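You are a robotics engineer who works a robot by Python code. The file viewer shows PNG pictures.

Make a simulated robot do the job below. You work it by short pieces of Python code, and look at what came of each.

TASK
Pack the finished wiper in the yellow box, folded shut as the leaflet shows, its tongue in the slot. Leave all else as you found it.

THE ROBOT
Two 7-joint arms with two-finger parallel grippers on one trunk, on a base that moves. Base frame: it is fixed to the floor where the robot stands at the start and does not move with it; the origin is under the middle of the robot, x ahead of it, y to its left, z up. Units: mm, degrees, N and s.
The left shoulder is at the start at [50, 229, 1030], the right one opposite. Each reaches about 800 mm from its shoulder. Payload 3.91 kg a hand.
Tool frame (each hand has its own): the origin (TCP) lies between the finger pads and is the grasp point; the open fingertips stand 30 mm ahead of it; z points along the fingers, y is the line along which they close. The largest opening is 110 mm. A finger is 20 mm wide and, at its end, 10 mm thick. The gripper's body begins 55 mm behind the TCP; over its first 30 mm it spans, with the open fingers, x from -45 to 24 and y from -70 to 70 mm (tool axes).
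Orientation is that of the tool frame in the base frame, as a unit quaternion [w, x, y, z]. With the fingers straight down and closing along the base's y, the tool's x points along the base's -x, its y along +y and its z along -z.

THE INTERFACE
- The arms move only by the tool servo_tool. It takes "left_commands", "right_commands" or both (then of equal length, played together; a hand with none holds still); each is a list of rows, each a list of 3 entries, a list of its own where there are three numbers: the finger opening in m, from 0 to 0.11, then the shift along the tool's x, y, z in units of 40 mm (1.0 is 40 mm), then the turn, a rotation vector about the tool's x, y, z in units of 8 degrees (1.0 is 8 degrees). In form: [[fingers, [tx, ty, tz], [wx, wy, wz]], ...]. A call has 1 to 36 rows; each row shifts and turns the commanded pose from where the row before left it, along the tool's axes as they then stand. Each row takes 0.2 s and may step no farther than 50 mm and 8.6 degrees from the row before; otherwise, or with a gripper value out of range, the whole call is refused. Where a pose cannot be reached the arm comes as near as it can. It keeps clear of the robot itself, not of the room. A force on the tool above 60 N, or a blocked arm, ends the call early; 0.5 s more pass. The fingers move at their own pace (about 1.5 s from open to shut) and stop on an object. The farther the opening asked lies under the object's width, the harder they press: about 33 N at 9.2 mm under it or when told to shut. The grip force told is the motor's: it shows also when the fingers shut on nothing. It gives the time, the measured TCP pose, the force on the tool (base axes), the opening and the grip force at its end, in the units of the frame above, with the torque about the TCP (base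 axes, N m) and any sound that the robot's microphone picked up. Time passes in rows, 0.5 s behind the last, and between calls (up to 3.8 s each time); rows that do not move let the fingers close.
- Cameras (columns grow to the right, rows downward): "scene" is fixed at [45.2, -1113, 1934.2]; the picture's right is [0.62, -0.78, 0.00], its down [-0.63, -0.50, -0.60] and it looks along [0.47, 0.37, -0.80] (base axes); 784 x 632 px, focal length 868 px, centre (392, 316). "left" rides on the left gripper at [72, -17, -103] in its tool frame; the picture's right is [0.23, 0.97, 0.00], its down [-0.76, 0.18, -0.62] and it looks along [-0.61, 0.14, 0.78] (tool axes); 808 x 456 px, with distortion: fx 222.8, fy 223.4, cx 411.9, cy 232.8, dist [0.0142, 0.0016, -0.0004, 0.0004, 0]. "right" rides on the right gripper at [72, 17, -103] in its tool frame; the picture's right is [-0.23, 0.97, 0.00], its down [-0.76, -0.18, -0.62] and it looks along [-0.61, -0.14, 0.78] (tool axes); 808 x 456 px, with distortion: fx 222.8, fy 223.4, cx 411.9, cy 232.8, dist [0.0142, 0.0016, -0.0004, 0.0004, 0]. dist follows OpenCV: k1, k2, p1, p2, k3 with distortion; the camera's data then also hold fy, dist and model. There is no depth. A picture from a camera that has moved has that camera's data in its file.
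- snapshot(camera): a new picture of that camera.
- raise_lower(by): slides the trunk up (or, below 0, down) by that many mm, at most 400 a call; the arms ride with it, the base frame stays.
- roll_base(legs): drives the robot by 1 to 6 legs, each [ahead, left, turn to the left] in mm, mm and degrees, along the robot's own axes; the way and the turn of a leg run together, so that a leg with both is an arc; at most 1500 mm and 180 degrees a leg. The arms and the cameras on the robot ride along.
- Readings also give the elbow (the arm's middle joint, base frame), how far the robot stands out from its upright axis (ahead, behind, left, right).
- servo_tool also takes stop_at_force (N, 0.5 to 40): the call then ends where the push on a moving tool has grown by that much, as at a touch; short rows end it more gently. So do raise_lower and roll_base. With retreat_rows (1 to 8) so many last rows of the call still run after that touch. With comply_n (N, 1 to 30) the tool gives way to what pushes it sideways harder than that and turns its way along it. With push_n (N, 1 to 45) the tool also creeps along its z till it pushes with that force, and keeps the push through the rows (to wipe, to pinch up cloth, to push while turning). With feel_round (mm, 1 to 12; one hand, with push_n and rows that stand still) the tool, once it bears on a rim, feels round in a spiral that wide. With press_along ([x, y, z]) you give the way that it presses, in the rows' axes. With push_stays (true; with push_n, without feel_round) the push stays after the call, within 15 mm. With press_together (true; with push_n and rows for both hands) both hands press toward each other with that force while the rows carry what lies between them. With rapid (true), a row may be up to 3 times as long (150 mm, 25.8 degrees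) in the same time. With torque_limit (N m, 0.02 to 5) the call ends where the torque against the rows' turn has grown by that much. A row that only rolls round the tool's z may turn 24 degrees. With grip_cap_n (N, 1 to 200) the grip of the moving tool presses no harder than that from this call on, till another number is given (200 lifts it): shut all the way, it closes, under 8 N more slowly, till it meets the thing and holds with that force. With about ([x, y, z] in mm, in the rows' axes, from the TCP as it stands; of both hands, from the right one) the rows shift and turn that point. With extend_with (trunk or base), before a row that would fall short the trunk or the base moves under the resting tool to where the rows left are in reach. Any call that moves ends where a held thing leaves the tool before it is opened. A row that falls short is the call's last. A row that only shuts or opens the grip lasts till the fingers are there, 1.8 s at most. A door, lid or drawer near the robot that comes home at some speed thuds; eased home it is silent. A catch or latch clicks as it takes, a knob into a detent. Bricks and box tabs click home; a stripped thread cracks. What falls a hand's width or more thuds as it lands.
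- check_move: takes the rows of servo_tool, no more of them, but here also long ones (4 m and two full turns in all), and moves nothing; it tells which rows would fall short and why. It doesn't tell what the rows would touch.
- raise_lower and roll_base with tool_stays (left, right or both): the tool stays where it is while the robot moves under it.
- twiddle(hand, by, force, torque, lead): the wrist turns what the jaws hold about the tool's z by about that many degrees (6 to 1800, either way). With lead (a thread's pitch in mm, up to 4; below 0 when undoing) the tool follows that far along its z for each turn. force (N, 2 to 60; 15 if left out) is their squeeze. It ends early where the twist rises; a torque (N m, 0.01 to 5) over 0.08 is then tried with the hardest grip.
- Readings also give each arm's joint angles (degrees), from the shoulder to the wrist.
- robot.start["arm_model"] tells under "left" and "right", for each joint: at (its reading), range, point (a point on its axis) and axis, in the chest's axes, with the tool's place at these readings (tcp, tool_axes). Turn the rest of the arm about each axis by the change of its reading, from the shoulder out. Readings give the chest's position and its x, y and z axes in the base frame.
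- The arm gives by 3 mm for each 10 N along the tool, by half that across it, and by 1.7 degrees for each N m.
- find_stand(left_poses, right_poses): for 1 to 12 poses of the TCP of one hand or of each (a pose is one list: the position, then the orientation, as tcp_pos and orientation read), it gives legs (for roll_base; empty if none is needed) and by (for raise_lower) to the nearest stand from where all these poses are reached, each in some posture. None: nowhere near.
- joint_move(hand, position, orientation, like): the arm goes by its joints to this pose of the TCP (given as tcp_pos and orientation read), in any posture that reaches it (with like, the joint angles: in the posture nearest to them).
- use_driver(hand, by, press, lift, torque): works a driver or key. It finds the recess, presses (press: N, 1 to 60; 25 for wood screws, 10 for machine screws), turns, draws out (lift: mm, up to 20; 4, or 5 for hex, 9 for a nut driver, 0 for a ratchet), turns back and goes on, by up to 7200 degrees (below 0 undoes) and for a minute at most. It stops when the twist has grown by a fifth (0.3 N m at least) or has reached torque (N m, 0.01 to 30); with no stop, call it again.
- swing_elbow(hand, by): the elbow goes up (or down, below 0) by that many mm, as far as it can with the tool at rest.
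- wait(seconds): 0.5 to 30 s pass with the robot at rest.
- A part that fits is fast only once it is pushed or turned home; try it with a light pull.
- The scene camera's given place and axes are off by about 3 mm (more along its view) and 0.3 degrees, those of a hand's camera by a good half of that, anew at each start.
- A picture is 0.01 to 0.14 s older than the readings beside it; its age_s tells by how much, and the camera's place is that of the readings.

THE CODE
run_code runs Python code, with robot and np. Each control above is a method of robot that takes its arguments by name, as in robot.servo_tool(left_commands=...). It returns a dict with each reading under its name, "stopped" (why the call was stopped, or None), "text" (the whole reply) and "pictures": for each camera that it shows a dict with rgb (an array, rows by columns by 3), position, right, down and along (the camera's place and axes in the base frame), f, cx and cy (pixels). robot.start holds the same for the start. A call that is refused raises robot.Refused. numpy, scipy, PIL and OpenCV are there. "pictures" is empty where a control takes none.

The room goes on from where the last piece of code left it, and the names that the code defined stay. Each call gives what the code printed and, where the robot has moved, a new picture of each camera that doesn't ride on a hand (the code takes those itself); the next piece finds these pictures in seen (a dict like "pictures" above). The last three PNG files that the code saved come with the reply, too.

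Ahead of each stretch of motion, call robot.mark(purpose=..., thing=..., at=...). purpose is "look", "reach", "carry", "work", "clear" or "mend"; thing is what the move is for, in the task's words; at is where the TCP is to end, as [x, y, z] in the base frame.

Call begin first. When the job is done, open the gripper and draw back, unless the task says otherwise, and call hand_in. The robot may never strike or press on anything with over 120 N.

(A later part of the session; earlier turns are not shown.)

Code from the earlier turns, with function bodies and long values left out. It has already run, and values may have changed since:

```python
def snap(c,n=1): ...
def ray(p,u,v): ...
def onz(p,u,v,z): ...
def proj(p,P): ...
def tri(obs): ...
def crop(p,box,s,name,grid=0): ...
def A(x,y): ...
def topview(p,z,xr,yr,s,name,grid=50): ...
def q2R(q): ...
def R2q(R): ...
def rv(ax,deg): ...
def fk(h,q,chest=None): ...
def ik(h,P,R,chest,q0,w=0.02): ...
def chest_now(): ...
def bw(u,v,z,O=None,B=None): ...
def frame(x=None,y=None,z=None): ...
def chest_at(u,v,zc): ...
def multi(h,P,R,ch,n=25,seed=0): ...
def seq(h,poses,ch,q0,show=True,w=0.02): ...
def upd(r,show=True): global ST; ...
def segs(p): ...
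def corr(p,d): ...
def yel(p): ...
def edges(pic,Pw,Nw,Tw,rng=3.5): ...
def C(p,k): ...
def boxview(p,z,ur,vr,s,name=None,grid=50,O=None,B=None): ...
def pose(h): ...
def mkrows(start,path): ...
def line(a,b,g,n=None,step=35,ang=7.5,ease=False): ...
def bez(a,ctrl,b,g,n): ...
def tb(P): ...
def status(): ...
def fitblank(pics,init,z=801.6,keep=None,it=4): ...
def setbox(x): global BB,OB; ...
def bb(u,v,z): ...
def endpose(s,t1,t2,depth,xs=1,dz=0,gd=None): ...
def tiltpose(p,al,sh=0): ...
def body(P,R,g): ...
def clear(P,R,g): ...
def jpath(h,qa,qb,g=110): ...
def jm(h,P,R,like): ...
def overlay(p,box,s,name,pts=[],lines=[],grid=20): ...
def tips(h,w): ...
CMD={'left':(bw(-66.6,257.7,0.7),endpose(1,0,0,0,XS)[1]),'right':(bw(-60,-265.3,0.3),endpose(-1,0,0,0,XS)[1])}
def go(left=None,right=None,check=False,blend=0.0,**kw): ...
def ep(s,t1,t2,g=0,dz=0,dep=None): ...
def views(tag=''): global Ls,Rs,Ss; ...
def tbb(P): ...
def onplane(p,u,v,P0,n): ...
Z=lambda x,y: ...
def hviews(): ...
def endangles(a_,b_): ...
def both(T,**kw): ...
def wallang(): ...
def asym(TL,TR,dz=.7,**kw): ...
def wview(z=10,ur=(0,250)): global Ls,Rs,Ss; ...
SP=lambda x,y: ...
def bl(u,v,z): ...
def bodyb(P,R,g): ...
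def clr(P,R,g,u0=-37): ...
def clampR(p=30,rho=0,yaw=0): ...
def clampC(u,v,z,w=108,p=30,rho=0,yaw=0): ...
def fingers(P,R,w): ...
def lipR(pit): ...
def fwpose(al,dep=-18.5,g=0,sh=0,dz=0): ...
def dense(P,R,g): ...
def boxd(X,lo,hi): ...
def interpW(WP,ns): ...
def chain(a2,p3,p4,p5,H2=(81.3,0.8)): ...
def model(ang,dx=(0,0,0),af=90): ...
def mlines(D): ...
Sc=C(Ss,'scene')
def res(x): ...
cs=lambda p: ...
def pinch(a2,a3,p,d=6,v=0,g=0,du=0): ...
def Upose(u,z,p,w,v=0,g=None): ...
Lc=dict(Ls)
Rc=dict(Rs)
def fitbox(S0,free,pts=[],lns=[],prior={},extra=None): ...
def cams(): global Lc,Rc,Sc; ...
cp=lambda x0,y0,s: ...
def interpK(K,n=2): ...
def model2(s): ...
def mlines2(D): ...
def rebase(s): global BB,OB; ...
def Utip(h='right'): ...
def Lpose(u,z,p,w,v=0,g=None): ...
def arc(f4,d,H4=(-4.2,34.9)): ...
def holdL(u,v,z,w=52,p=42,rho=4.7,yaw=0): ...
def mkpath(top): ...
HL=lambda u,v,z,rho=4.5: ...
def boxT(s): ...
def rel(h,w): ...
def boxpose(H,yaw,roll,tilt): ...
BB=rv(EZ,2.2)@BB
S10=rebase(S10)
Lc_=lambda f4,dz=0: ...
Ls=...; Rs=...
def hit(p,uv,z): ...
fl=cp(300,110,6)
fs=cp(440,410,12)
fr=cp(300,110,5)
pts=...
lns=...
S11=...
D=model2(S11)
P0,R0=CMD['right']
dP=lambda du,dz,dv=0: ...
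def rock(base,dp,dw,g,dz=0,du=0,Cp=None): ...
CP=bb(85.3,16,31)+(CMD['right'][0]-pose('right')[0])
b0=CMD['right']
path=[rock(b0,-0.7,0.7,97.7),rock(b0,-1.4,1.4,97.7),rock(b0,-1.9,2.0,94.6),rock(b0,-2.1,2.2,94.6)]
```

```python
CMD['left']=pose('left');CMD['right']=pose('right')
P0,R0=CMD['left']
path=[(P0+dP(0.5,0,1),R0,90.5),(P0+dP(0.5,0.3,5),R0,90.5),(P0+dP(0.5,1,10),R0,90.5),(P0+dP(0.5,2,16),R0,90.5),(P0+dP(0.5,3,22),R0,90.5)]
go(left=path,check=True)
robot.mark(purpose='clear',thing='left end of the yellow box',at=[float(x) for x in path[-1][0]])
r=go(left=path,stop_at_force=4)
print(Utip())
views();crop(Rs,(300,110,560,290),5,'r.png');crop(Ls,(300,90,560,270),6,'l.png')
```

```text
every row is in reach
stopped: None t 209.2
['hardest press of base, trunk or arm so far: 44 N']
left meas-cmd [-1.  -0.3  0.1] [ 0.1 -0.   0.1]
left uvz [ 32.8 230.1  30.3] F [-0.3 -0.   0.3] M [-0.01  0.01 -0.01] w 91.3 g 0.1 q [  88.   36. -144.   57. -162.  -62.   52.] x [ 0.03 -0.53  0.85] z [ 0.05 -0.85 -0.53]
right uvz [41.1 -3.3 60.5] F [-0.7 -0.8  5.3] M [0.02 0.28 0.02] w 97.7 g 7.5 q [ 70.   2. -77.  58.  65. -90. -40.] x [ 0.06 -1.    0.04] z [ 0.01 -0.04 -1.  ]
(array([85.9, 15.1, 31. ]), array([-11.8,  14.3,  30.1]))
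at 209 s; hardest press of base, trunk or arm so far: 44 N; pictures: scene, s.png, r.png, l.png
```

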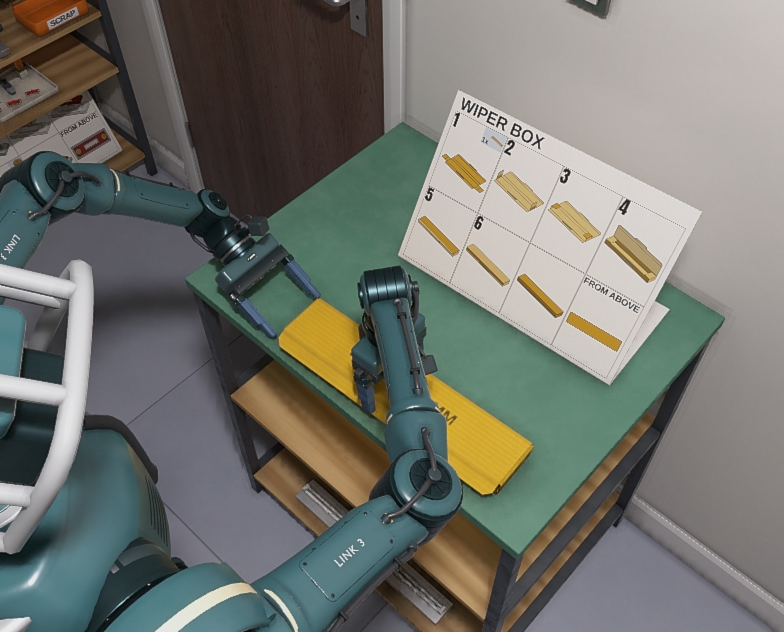

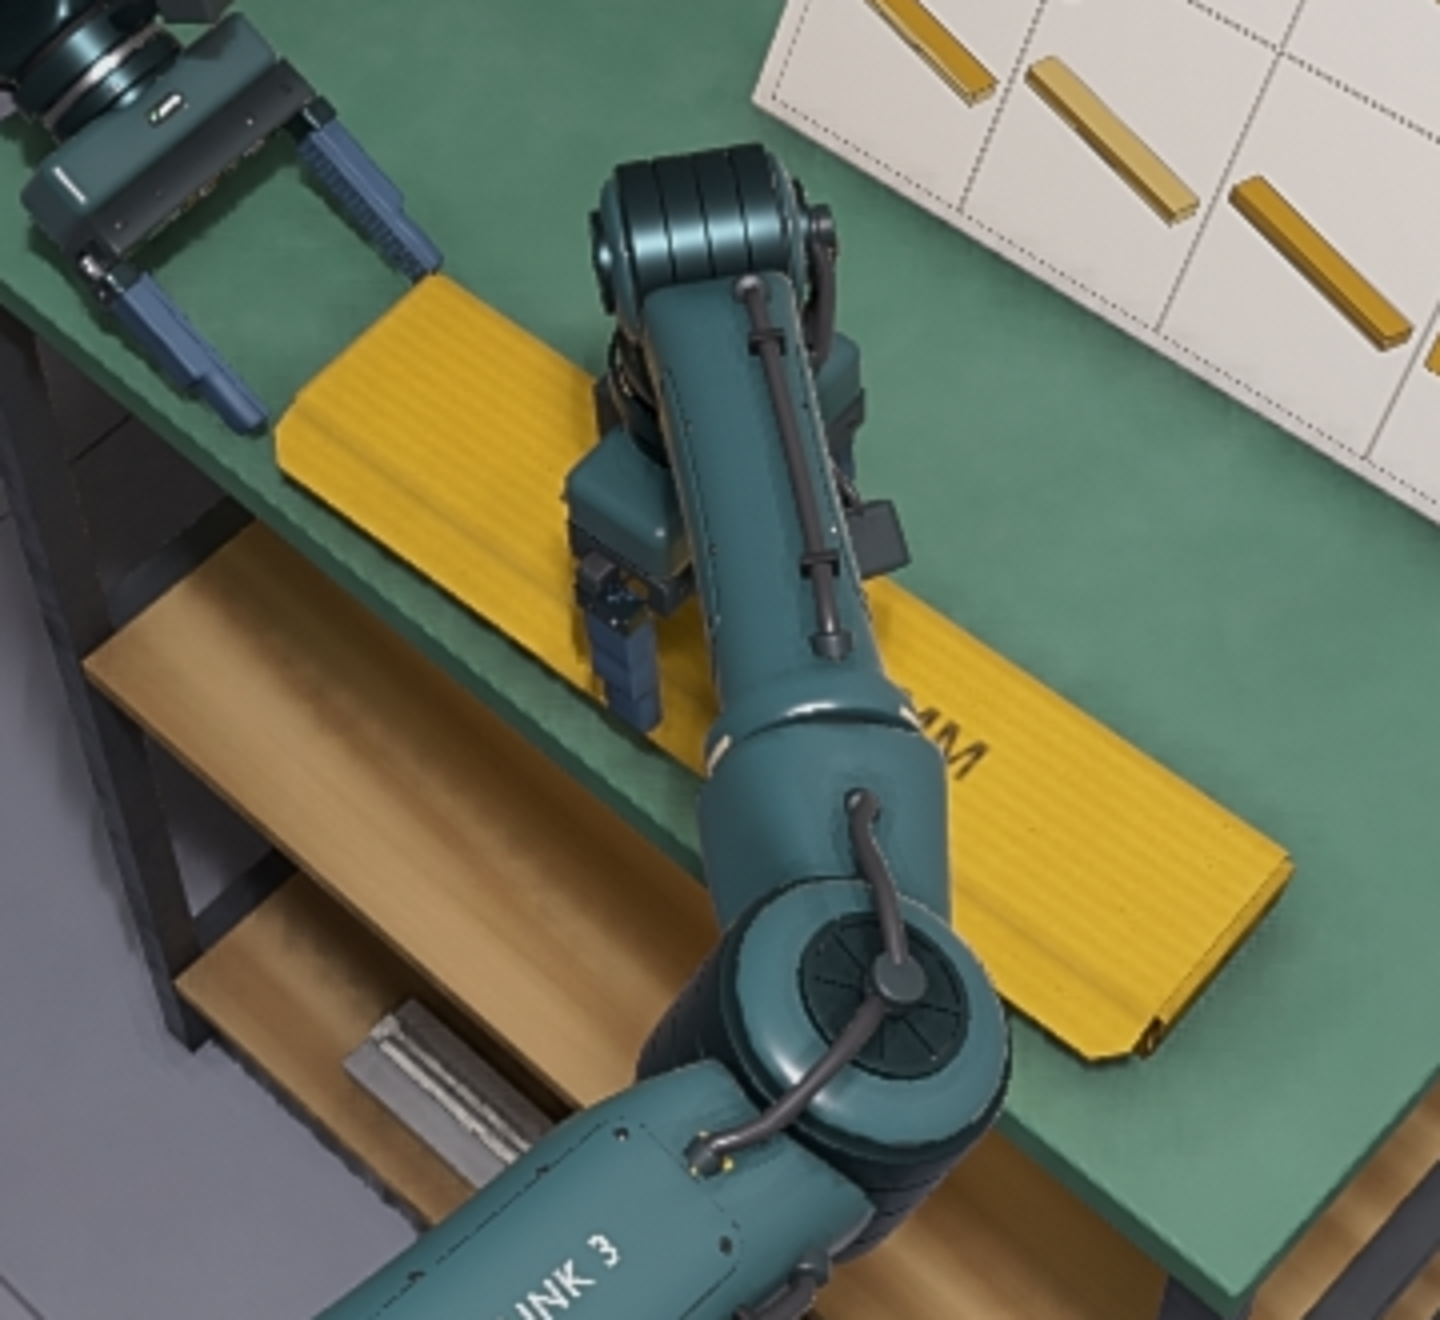

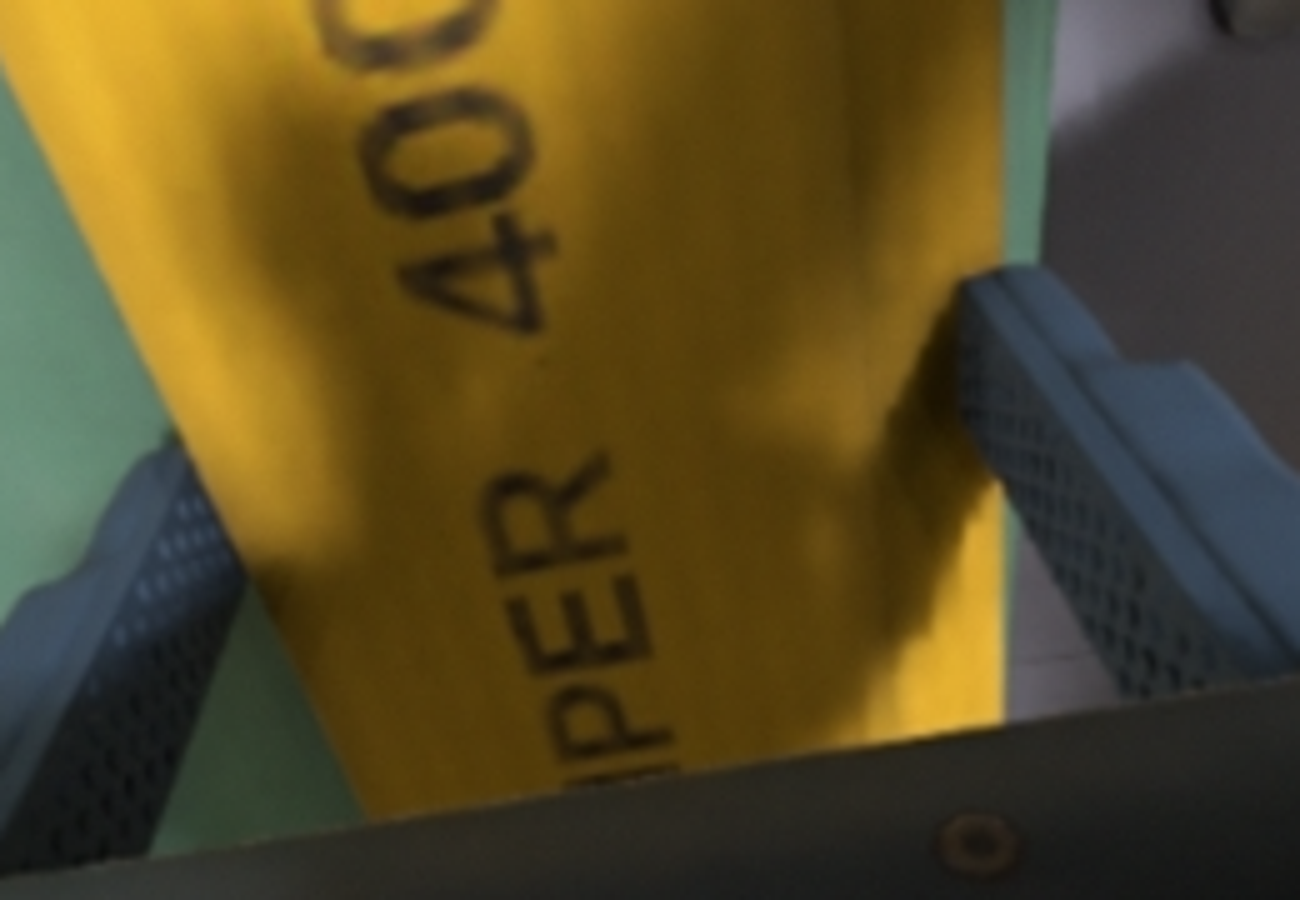

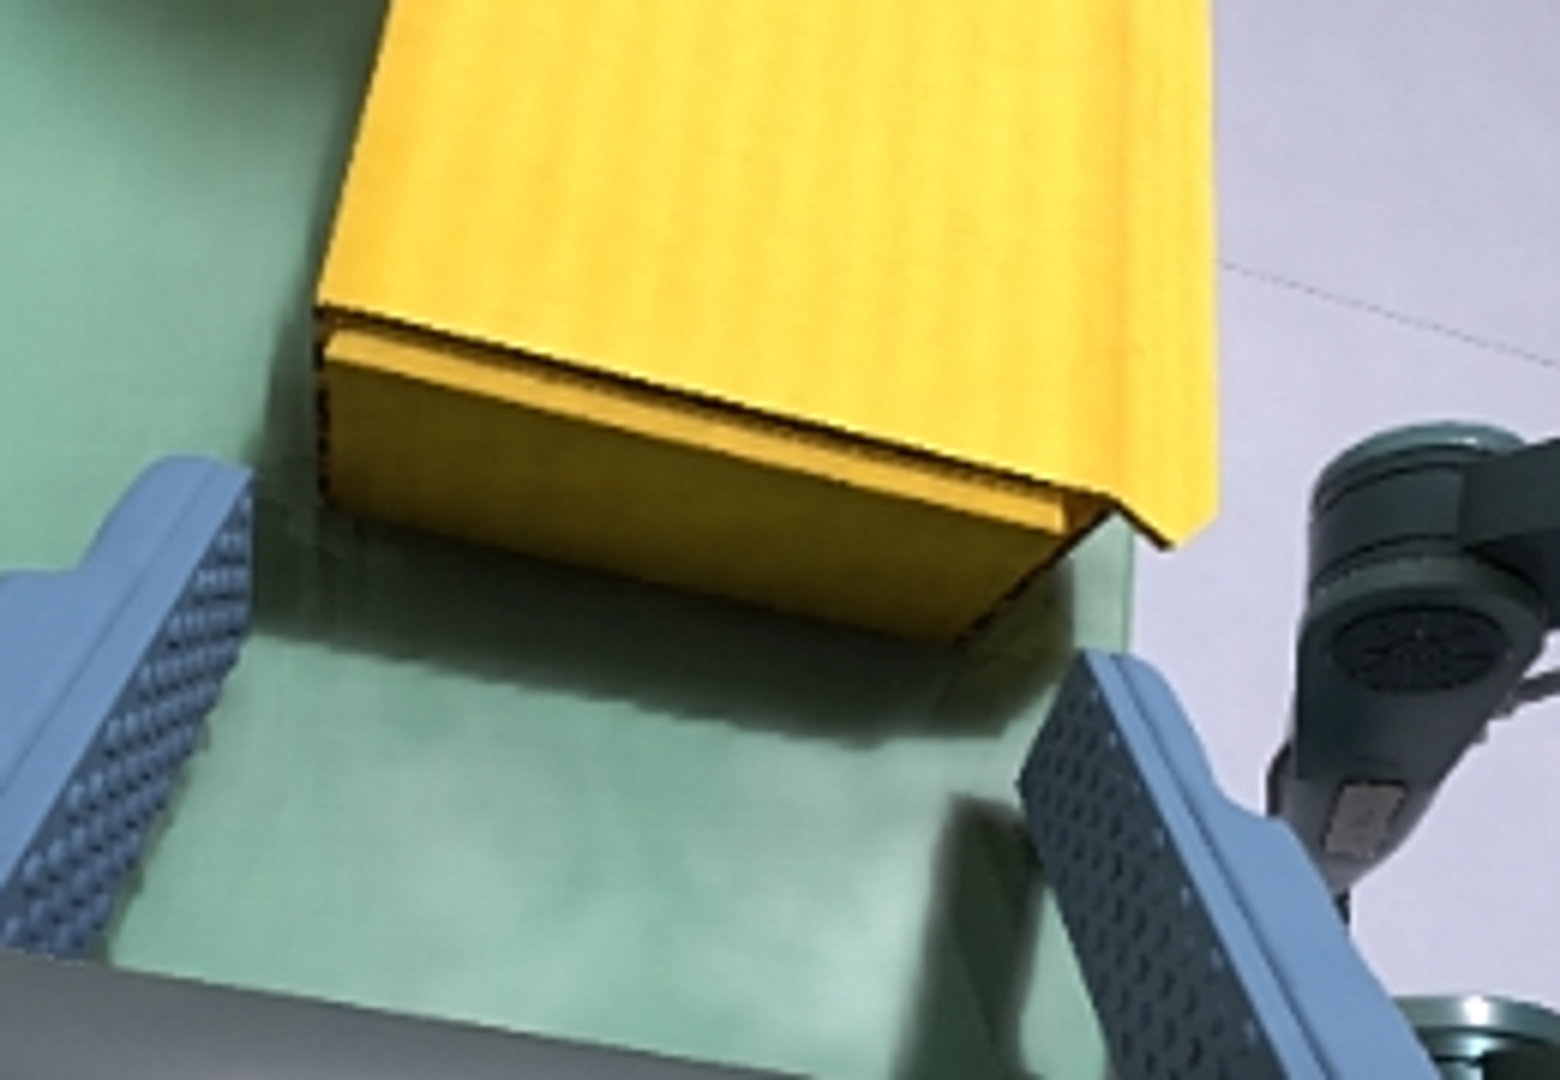

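```python
cams()
crop(Sc,(440,410,560,520),12,'s2.png')
fl=cp(300,90,6);fr=cp(300,110,5)
pts=[(Lc,'H3L',fl(319,306),1),(Lc,'H4L',fl(1112,496),1),(Lc,'chL',fl(1172,547),1),(Lc,'H5L',fl(1216,517),1),(Lc,'H1L',fl(960,642),1),(Lc,'H2L',fl(326,507),1),(Lc,'HdfL',fl(1064,535),1),(Lc,'HdbL',fl(326,355),1),(Lc,'fwL',fl(1112,510),.7),
(Sc,'H3R',SP(1287,852),1.5),(Sc,'chR',SP(1138,1054),1.5),(Sc,'H5R',SP(1094,1061),1.5),(Sc,'HdbR',SP(1294,866),1.5),(Sc,'H3L',SP(435,275),1.5),(Sc,'H5L',SP(277,466),1.5)]
lns=[(Lc,('H3L','H3R'),fl(390,0),.7),(Lc,('H5L','H5R'),fl(1210,0),.7),(Rc,('H3L','H3R'),fr(0,65),.5),(Rc,('H3L','H3R'),fr(368,818),.5),(Rc,('H5L','H5R'),fr(1003,20),.5),(Rc,('H5L','H5R'),fr(1003,700),.5)]
S12=fitbox(S11,['du','dv','yaw','tilt','dz','roll','a2','p3','p4','af','eL','eR'],pts,lns,dict(roll=(0,.3),dz=(0,1),a2=(90,1.5),p3=(89,1.5)))
D=model2(S12)
for k in('H3','H4','H5','H1','H2','fw'): print(k,tbb(D[k+'L']).round(1),tbb(D[k+'R']).round(1))
print('tongue',tbb(D['ttL']).round(1),'slot',tbb(D['s0L']).round(1),tbb(D['s1L']).round(1))
overlay(Lc,(300,90,560,270),6,'l.png',lines=mlines2(D))
```

```text
{'du': (4.7, 0.5), 'dv': (0.5, 0.4), 'yaw': (0.8, 0.1), 'tilt': (1.1, 0.5), 'dz': (-0.6, 0.7), 'roll': (-0.1, 0.2), 'a2': (90.6, 0.7), 'p3': (89.1, 0.7), 'p4': (28.0, 2.3), 'af': (85.2, 1.9), 'eL': (82.2, 1.0), 'eR': (83.6, 1.8)}
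[ 0.1  0.2 -0.   0.6  0.4  0.6  0.5 -0.2  0.3  0.5 -0.2 -0.8  0.7 -0.  -0.   0.1  0.1 -0.2  1.6  1.1 -2.  -0.7 -0.2 -0.7  0.4 -0.5  1.8 -0.4  1.2 -0.1 -0.8
  0.1 -0.2 -0.5  1.2  0.5 -0.2 -0.6  0.4  0.1]
H3 [ 82.2 208.7  35.5] [  87.8 -206.5   36. ]
H4 [ -2.3 207.5  34.4] [   3.3 -207.7   34.9]
H5 [-21.8 197.2  23.7] [ -16.5 -197.9   24.2]
H1 [  0.3 207.5  -0. ] [   5.9 -207.7    0.5]
H2 [ 83.1 208.6   1.6] [  88.8 -206.5    2.1]
fw [ -3.1 207.5  33.1] [   2.5 -207.7   33.6]
tongue [-13.1  49.7  13. ] slot [ 1.6 56.9  7.3] [ 0.9 56.9 14.1]
at 209 s; hardest press of base, trunk or arm so far: 44 N; pictures: s2.png, l.png
```

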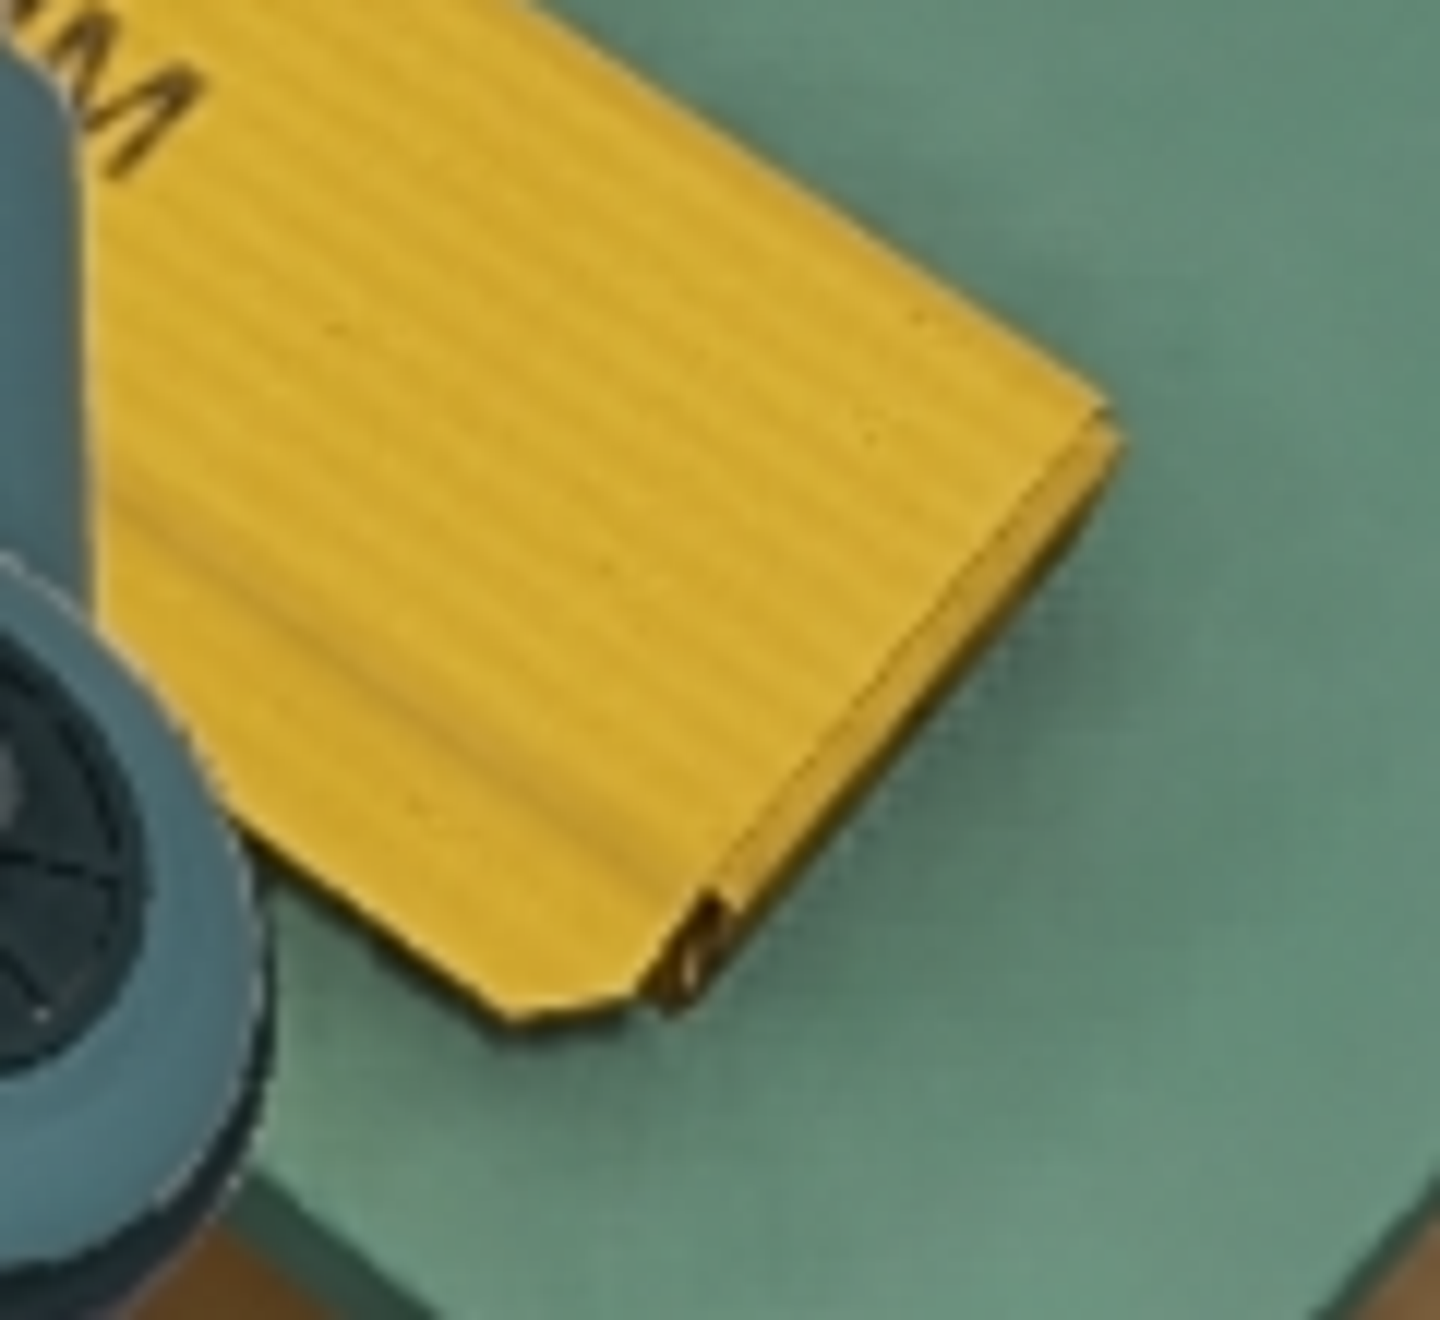

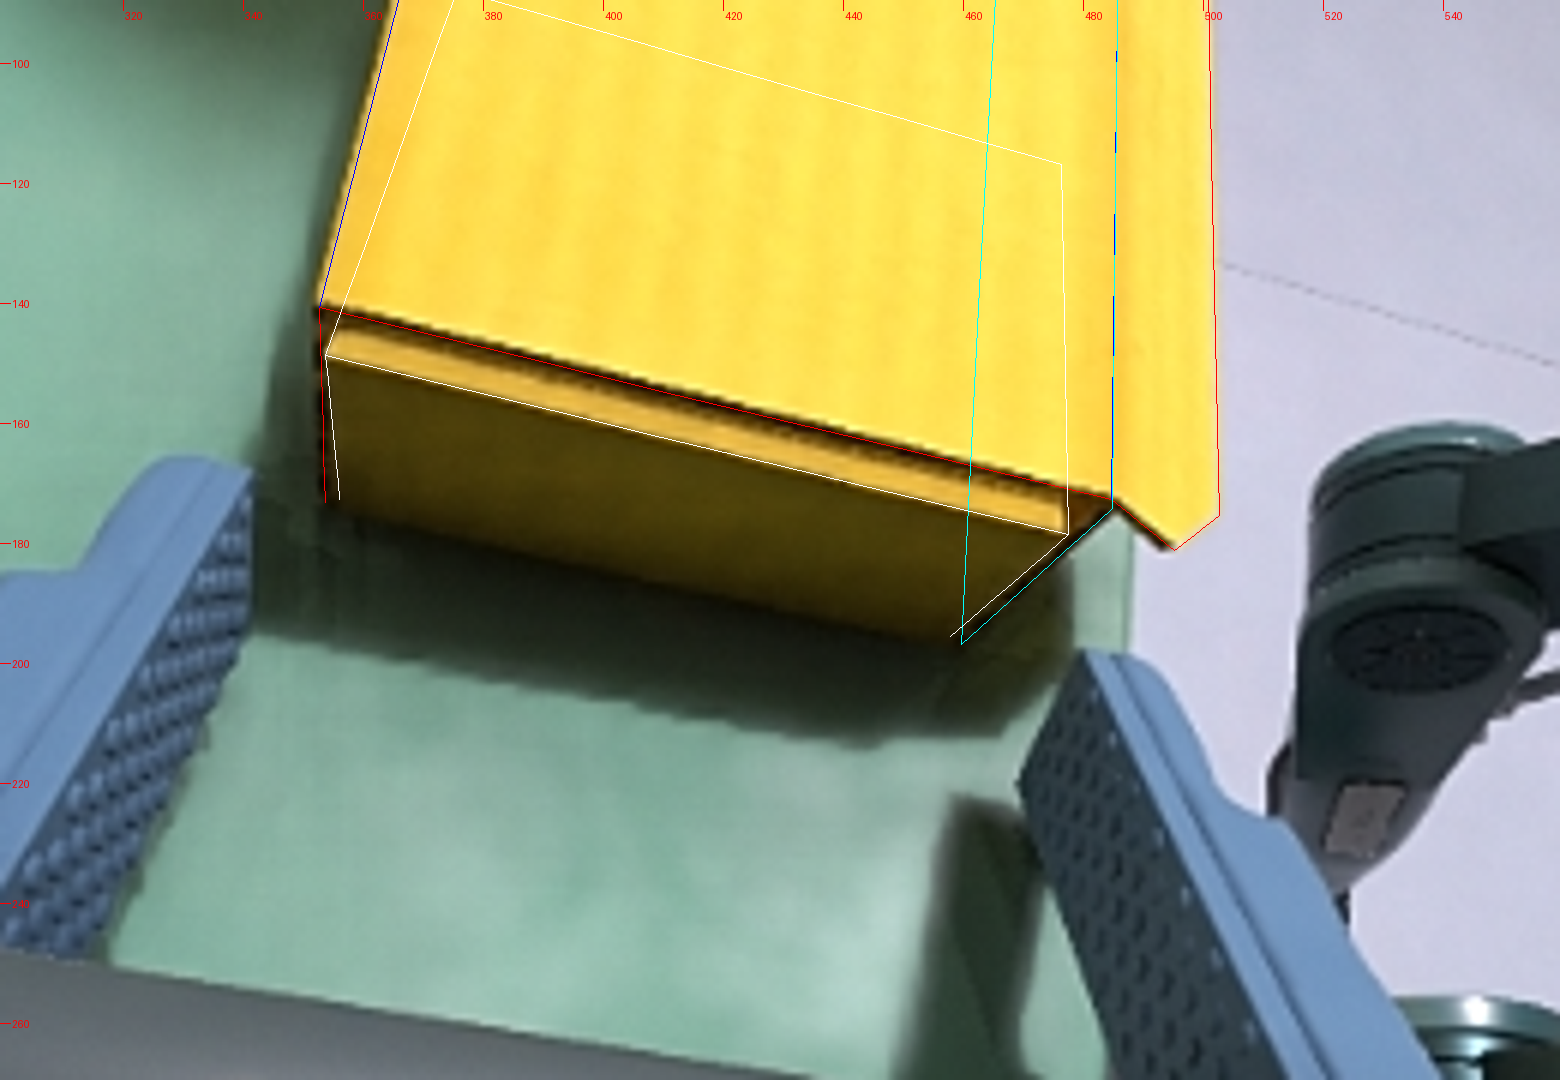

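```python
S12=rebase(S12)
CMD['right']=pose('right');b0=CMD['right'];U_,L_=Utip();print(U_,L_)
CP=bb(U_[0],U_[1],33)
path=[rock(b0,-1.2,0.3,94.6),rock(b0,-2.2,1.0,94.6),rock(b0,-2.8,2.4,94.6),rock(b0,-3.1,3.0,91.3),rock(b0,-3.2,3.1,91.3)]
robot.mark(purpose='work',thing='lip of the yellow box',at=[float(x) for x in path[-1][0]])
r=go(right=path)
print(Utip())
views();crop(Rs,(300,110,560,290),5,'r.png');crop(Ls,(300,90,560,270),6,'l.png')
```

```text
[81.4 14.1 31. ] [-16.3  14.5  30.1]
stopped: None t 210.2
['hardest press of base, trunk or arm so far: 44 N']
right meas-cmd [-2.3  0.8  1.3] [0.2 0.6 0.1]
left uvz [ 32.5 229.9  30.4] F [-1.   0.2  0.3] M [-0.02 -0.03  0.01] w 91.3 g 0.0 q [  87.   36. -144.   57. -162.  -62.   52.] x [ 0.03 -0.52  0.85] z [ 0.05 -0.85 -0.53]
right uvz [38.9 -2.5 59.1] F [-2.   0.6  9.4] M [ 0.07  0.54 -0.02] w 95.5 g 13.6 q [ 70.   4. -77.  61.  63. -89. -38.] x [ 0.06 -1.    0.03] z [ 0.06 -0.03 -1.  ]
(array([79.4, 15.2, 31.7]), array([-15.9,  15.5,  26.6]))
at 210 s; hardest press of base, trunk or arm so far: 44 N; pictures: scene, s.png, r.png, l.png
```

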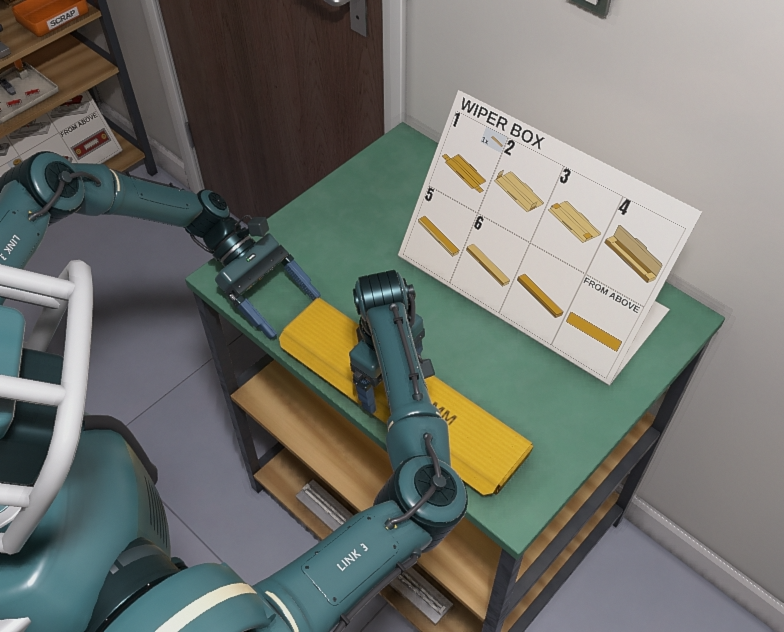

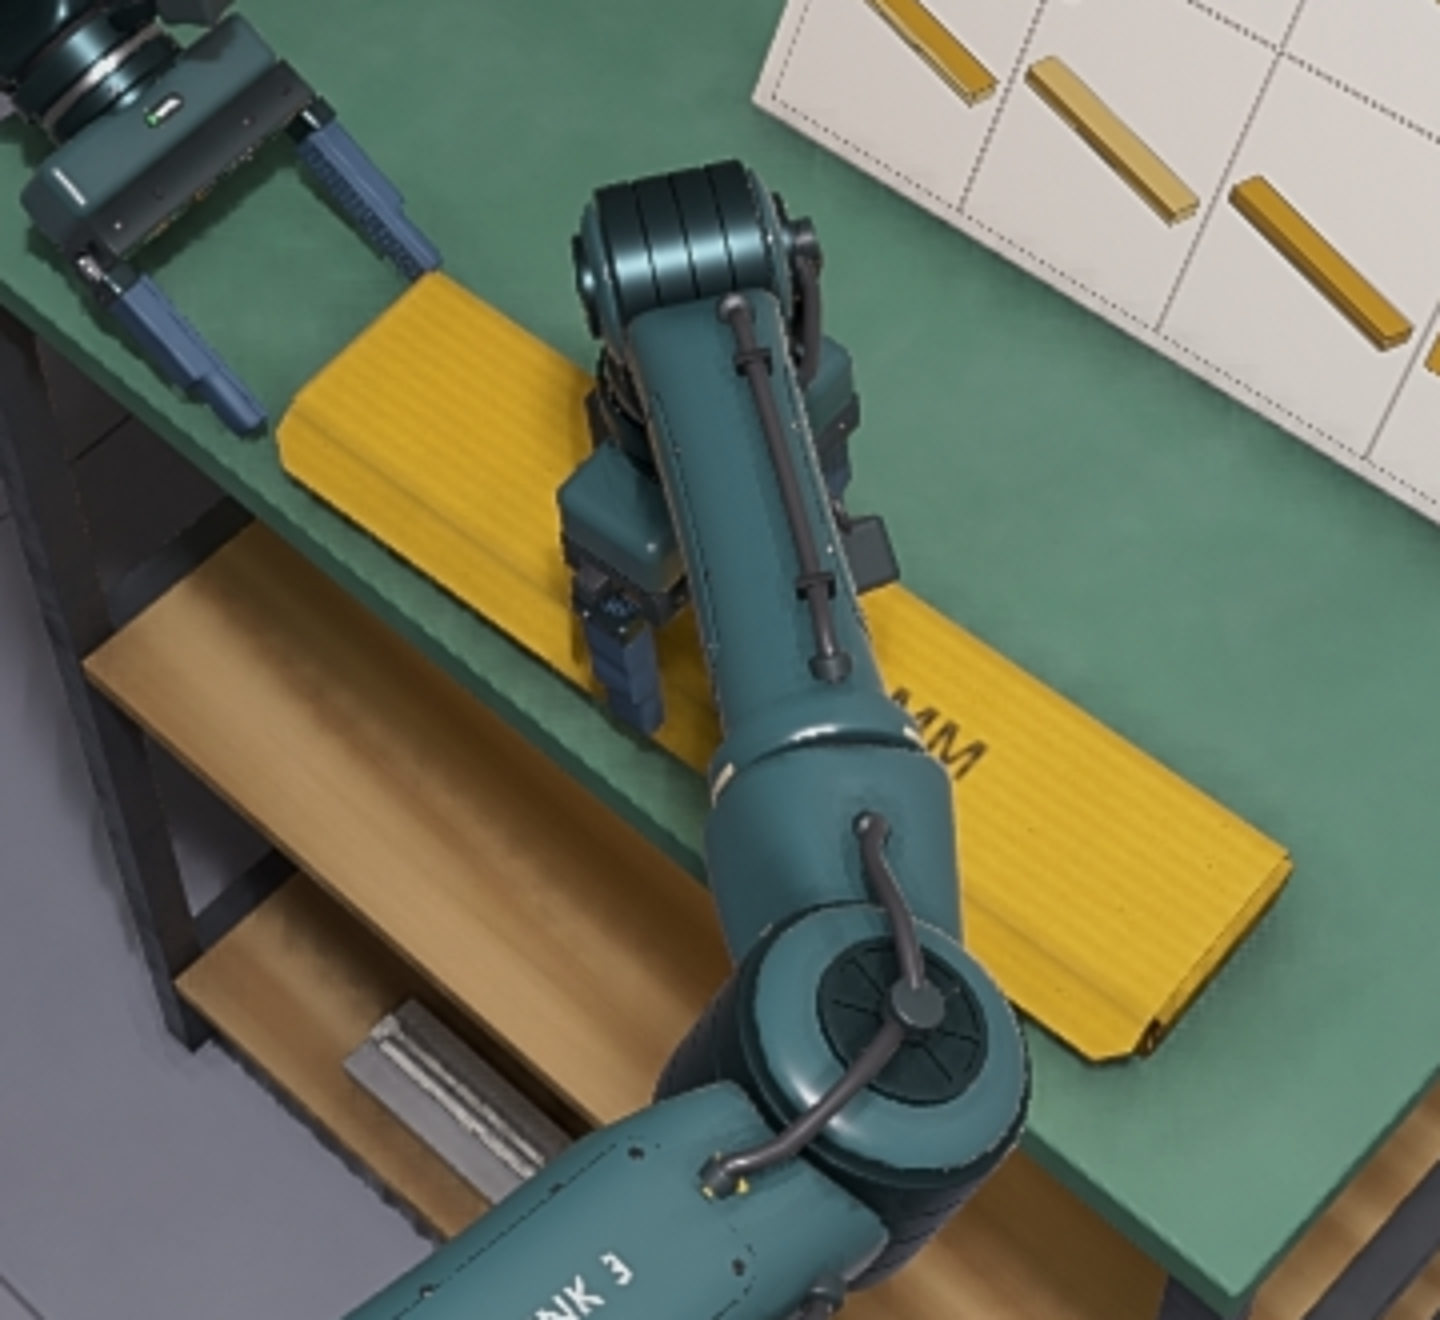

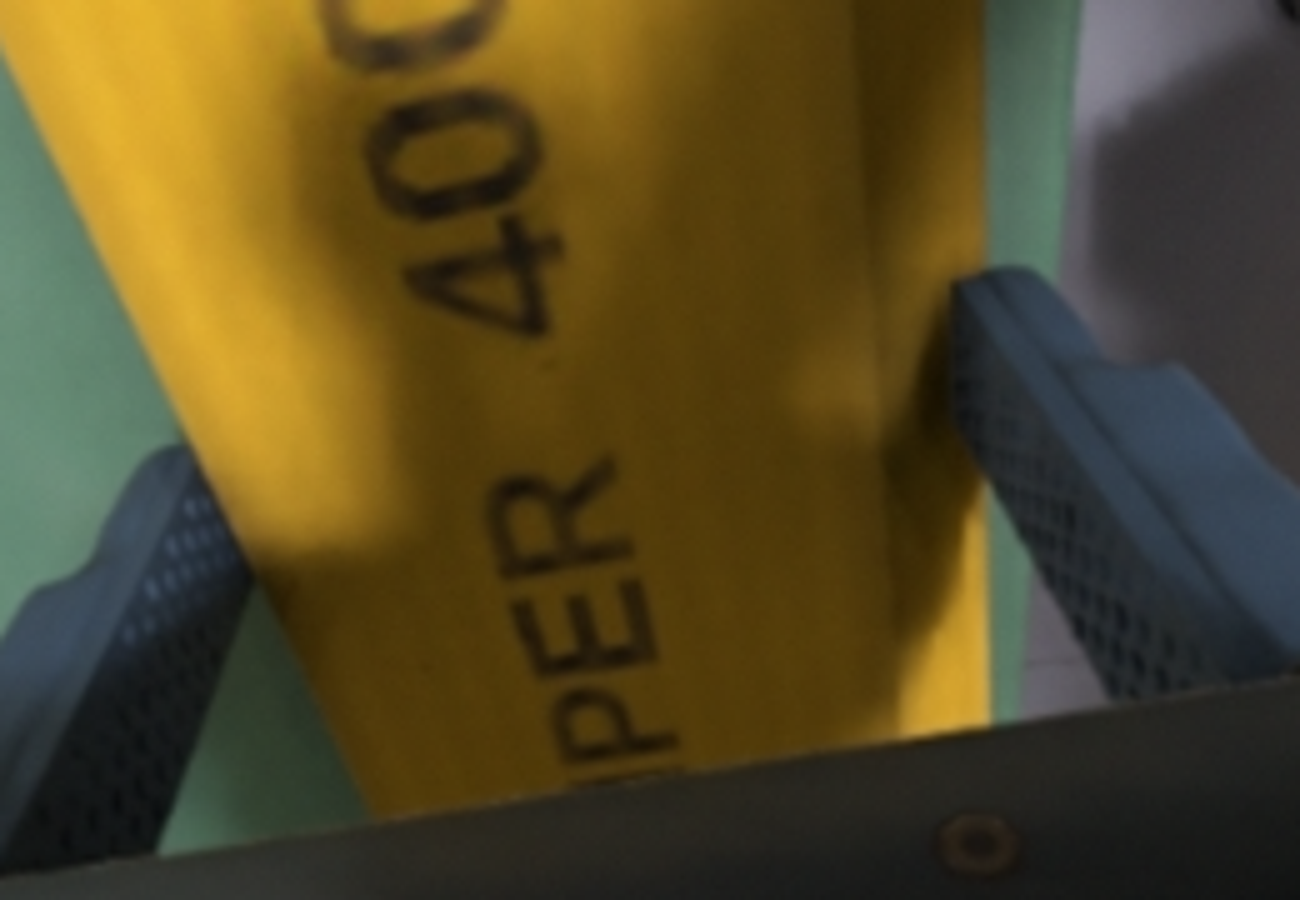

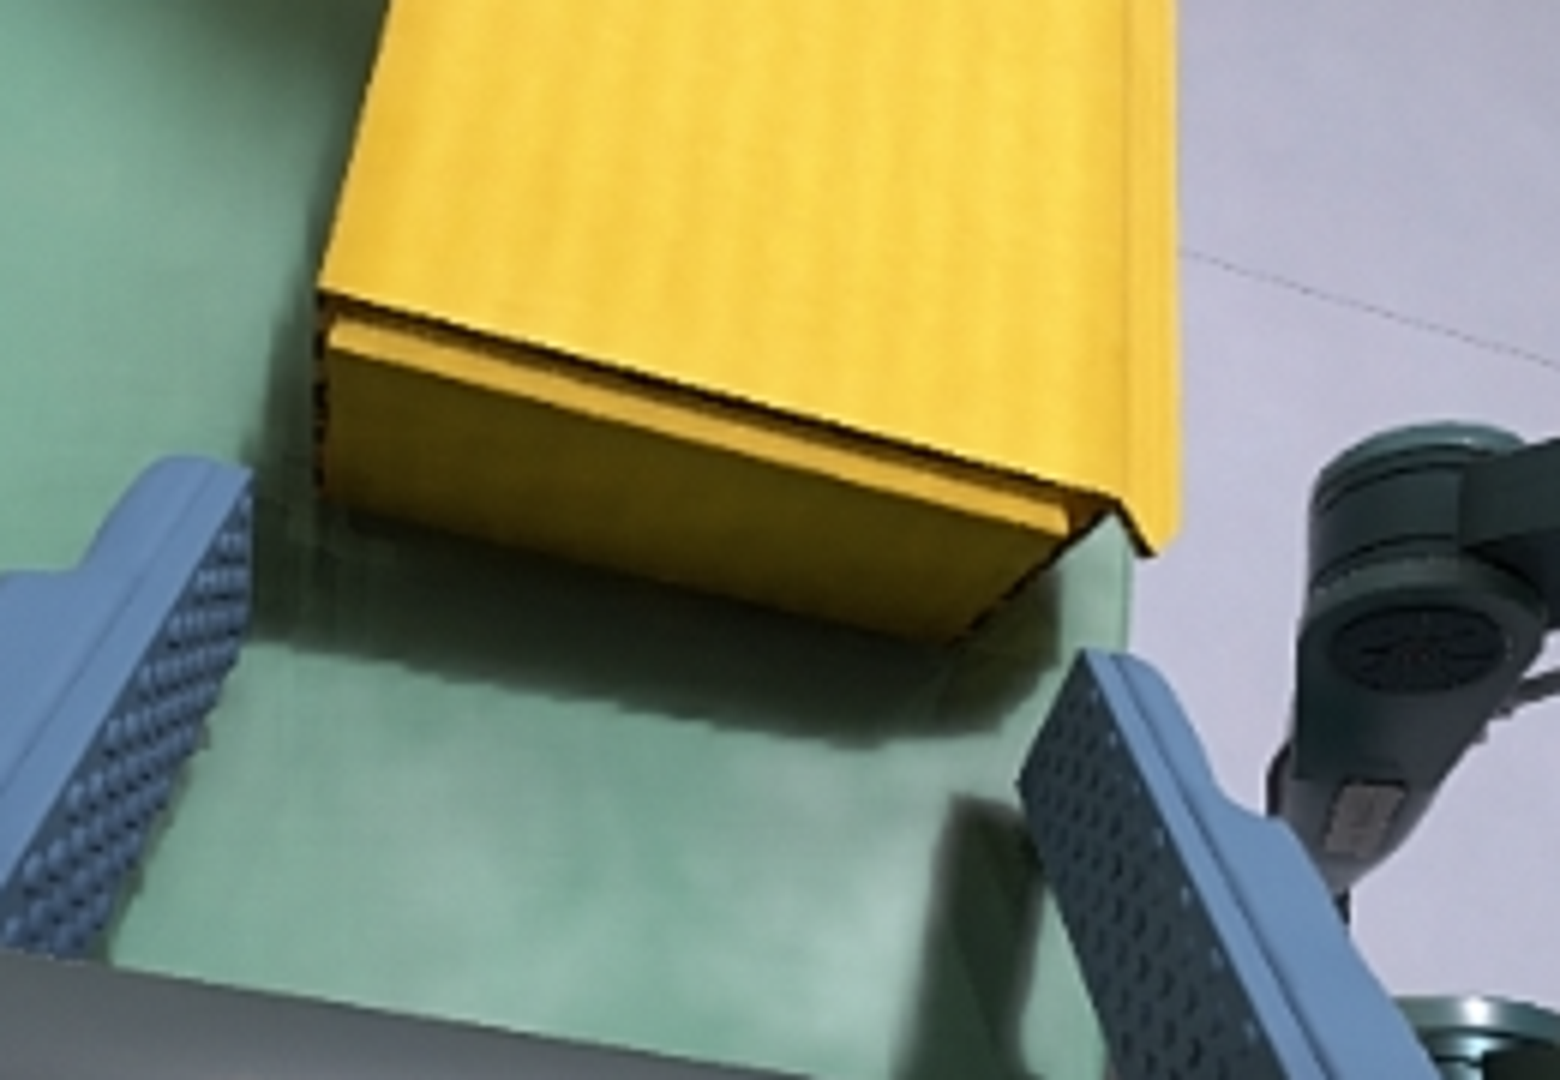

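```python
cams()
pts=[(Lc,'H3L',fl(321,291),1),(Lc,'H4L',fl(1117,500),1),(Lc,'chL',fl(1153,555),1),(Lc,'H5L',fl(1181,525),1),(Lc,'H1L',fl(960,643),1),(Lc,'H2L',fl(324,498),1),(Lc,'HdfL',fl(1068,537),1),(Lc,'HdbL',fl(329,344),1),(Lc,'fwL',fl(1114,513),.7),
(Sc,'H3R',SP(1285,850),1.5),(Sc,'chR',SP(1136,1055),1.5),(Sc,'H5R',SP(1096,1063),1.5),(Sc,'HdbR',SP(1293,864),1.5),(Sc,'H3L',SP(433,271),1.5),(Sc,'H5L',SP(282,467),1.5)]
lns=[(Lc,('H3L','H3R'),fl(390,0),.7),(Lc,('H5L','H5R'),fl(1176,0),.7),(Rc,('H3L','H3R'),fr(0,45),.5),(Rc,('H3L','H3R'),fr(373,818),.5),(Rc,('H5L','H5R'),fr(986,20),.5),(Rc,('H5L','H5R'),fr(991,700),.5),(Rc,('H4L','H4R'),fr(855,20),.5),(Rc,('H4L','H4R'),fr(897,720),.5)]
FR=['du','dv','yaw','tilt','dz','roll','a2','p3','p4','af','eL','eR'];PR=dict(roll=(0,.3),dz=(0,.5),a2=(90,1.5),p3=(89.5,1.5))
S13=fitbox(S12,FR,pts,lns,PR)
def rep(S):
    D=model2(S)
    for k in('H3','H4','H5','H1','H2','fw','tt','s0','s1'): print(k,tbb((D[k+'L']+D[k+'R'])/2).round(1),end='; ')
    return D
D=rep(S13)
overlay(Lc,(420,140,540,220),12,'l.png',lines=mlines2(D))
```

```text
{'du': (-0.2, 0.4), 'dv': (0.2, 0.4), 'yaw': (-0.1, 0.1), 'tilt': (2.5, 0.5), 'dz': (-0.1, 0.4), 'roll': (-0.1, 0.2), 'a2': (90.2, 0.7), 'p3': (89.3, 0.7), 'p4': (39.5, 2.0), 'af': (86.0, 1.9), 'eL': (81.9, 1.0), 'eR': (83.7, 1.8)}
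[ 0.   0.2  0.   0.1  0.5  0.7  0.4  0.9  0.1  0.4 -0.5 -1.   1.   0.1 -0.1 -0.1  0.1 -0.4  1.9  1.4 -1.3 -0.8 -0.3 -1.3  0.1 -0.1  1.9 -0.1  1.  -0.  -0.6
 -0.2 -0.4 -0.8  0.2 -0.1  1.  -0.2 -0.2 -0.2  0.1 -0.1]
H3 [79.4  0.2 38.3]; H4 [-5.1  0.3 35.2]; H5 [-21.8   0.3  20.4]; H1 [-1.8  0.2  0.7]; H2 [81.   0.1  4.4]; fw [-5.6  0.3 33.8]; tt [-12.8   0.2  11.2]; s0 [-2.6  0.2  7.9]; s1 [-3.4  0.2 14.6];
at 210 s; hardest press of base, trunk or arm so far: 44 N; pictures: l.png
```

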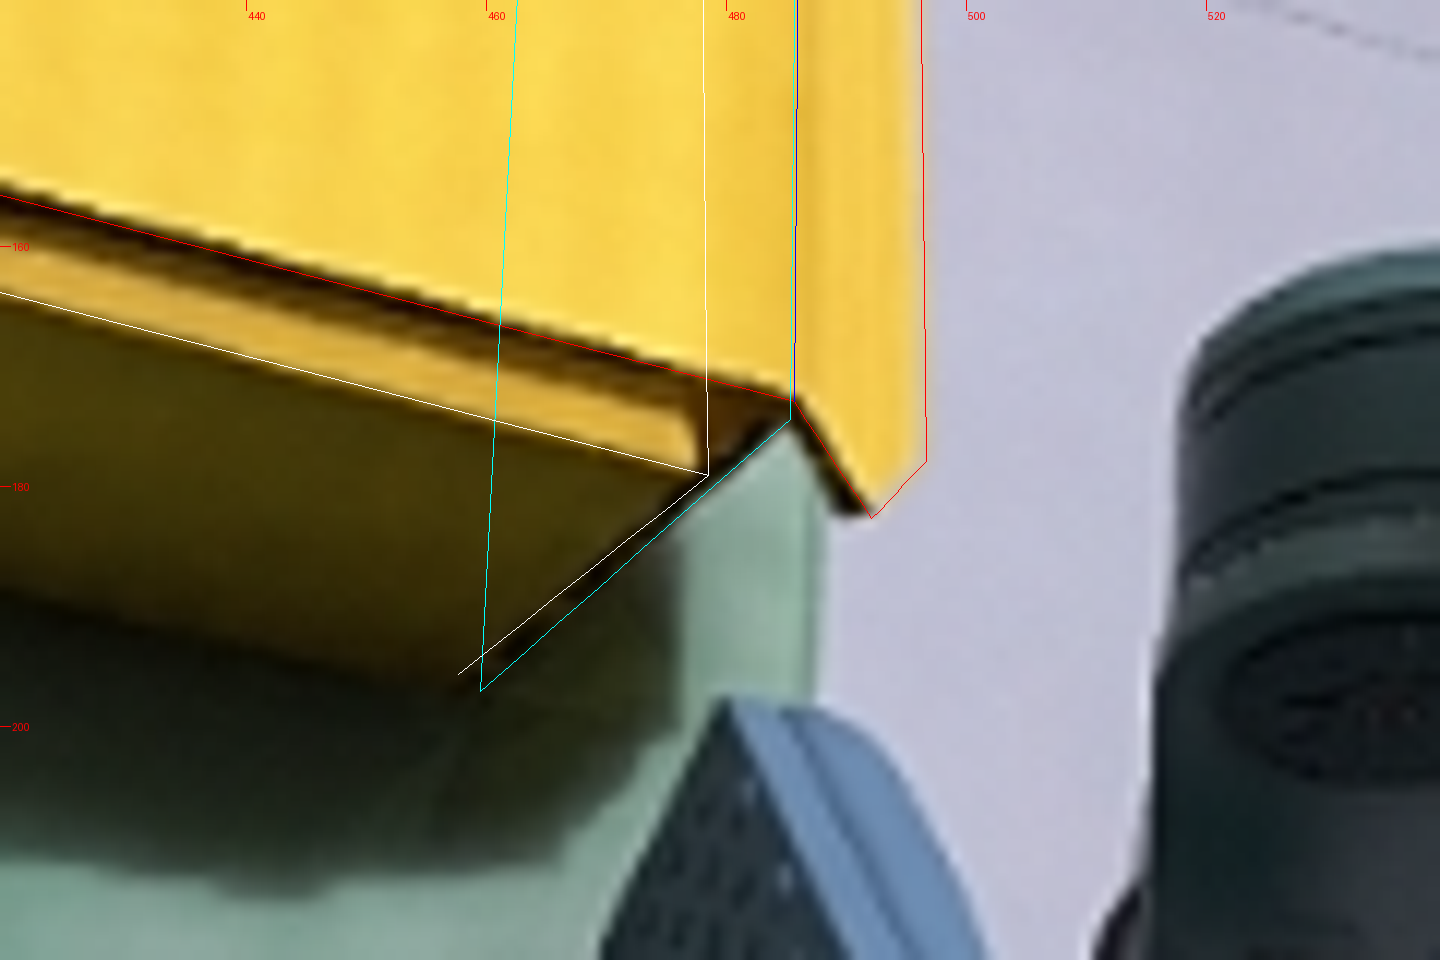

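```python
b0=CMD['right'];CP=b0[0]+(bb(79.4,15.2,33)-pose('right')[0])
path=[rock(b0,0,1.2,88.2),rock(b0,0,1.8,88.2)]
robot.mark(purpose='work',thing='lip of the yellow box',at=[float(x) for x in path[-1][0]])
r=go(right=path)
print(Utip())
views();crop(Rs,(300,110,560,290),5,'r.png');crop(Ls,(300,90,560,270),6,'l.png')
```

```text
stopped: None t 211.1
['hardest press of base, trunk or arm so far: 44 N']
right meas-cmd [-0.9  0.9 -0.5] [-0.1  0.   0.2]
left uvz [ 32.8 230.   30.3] F [-0.6  0.7 -0.1] M [0.03 0.01 0.03] w 91.3 g 0.1 q [  88.   36. -144.   57. -162.  -62.   52.] x [ 0.03 -0.53  0.85] z [ 0.05 -0.85 -0.53]
right uvz [41.2 -2.4 57.4] F [-0.8 -0.9  6.2] M [ 0.07  0.34 -0.02] w 91.7 g 14.3 q [ 70.   4. -78.  61.  63. -89. -38.] x [ 0.06 -1.    0.04] z [ 0.07 -0.03 -1.  ]
(array([80.1, 15.2, 30.4]), array([-11.4,  15.2,  24.5]))
at 211 s; hardest press of base, trunk or arm so far: 44 N; pictures: scene, s.png, r.png, l.png
```

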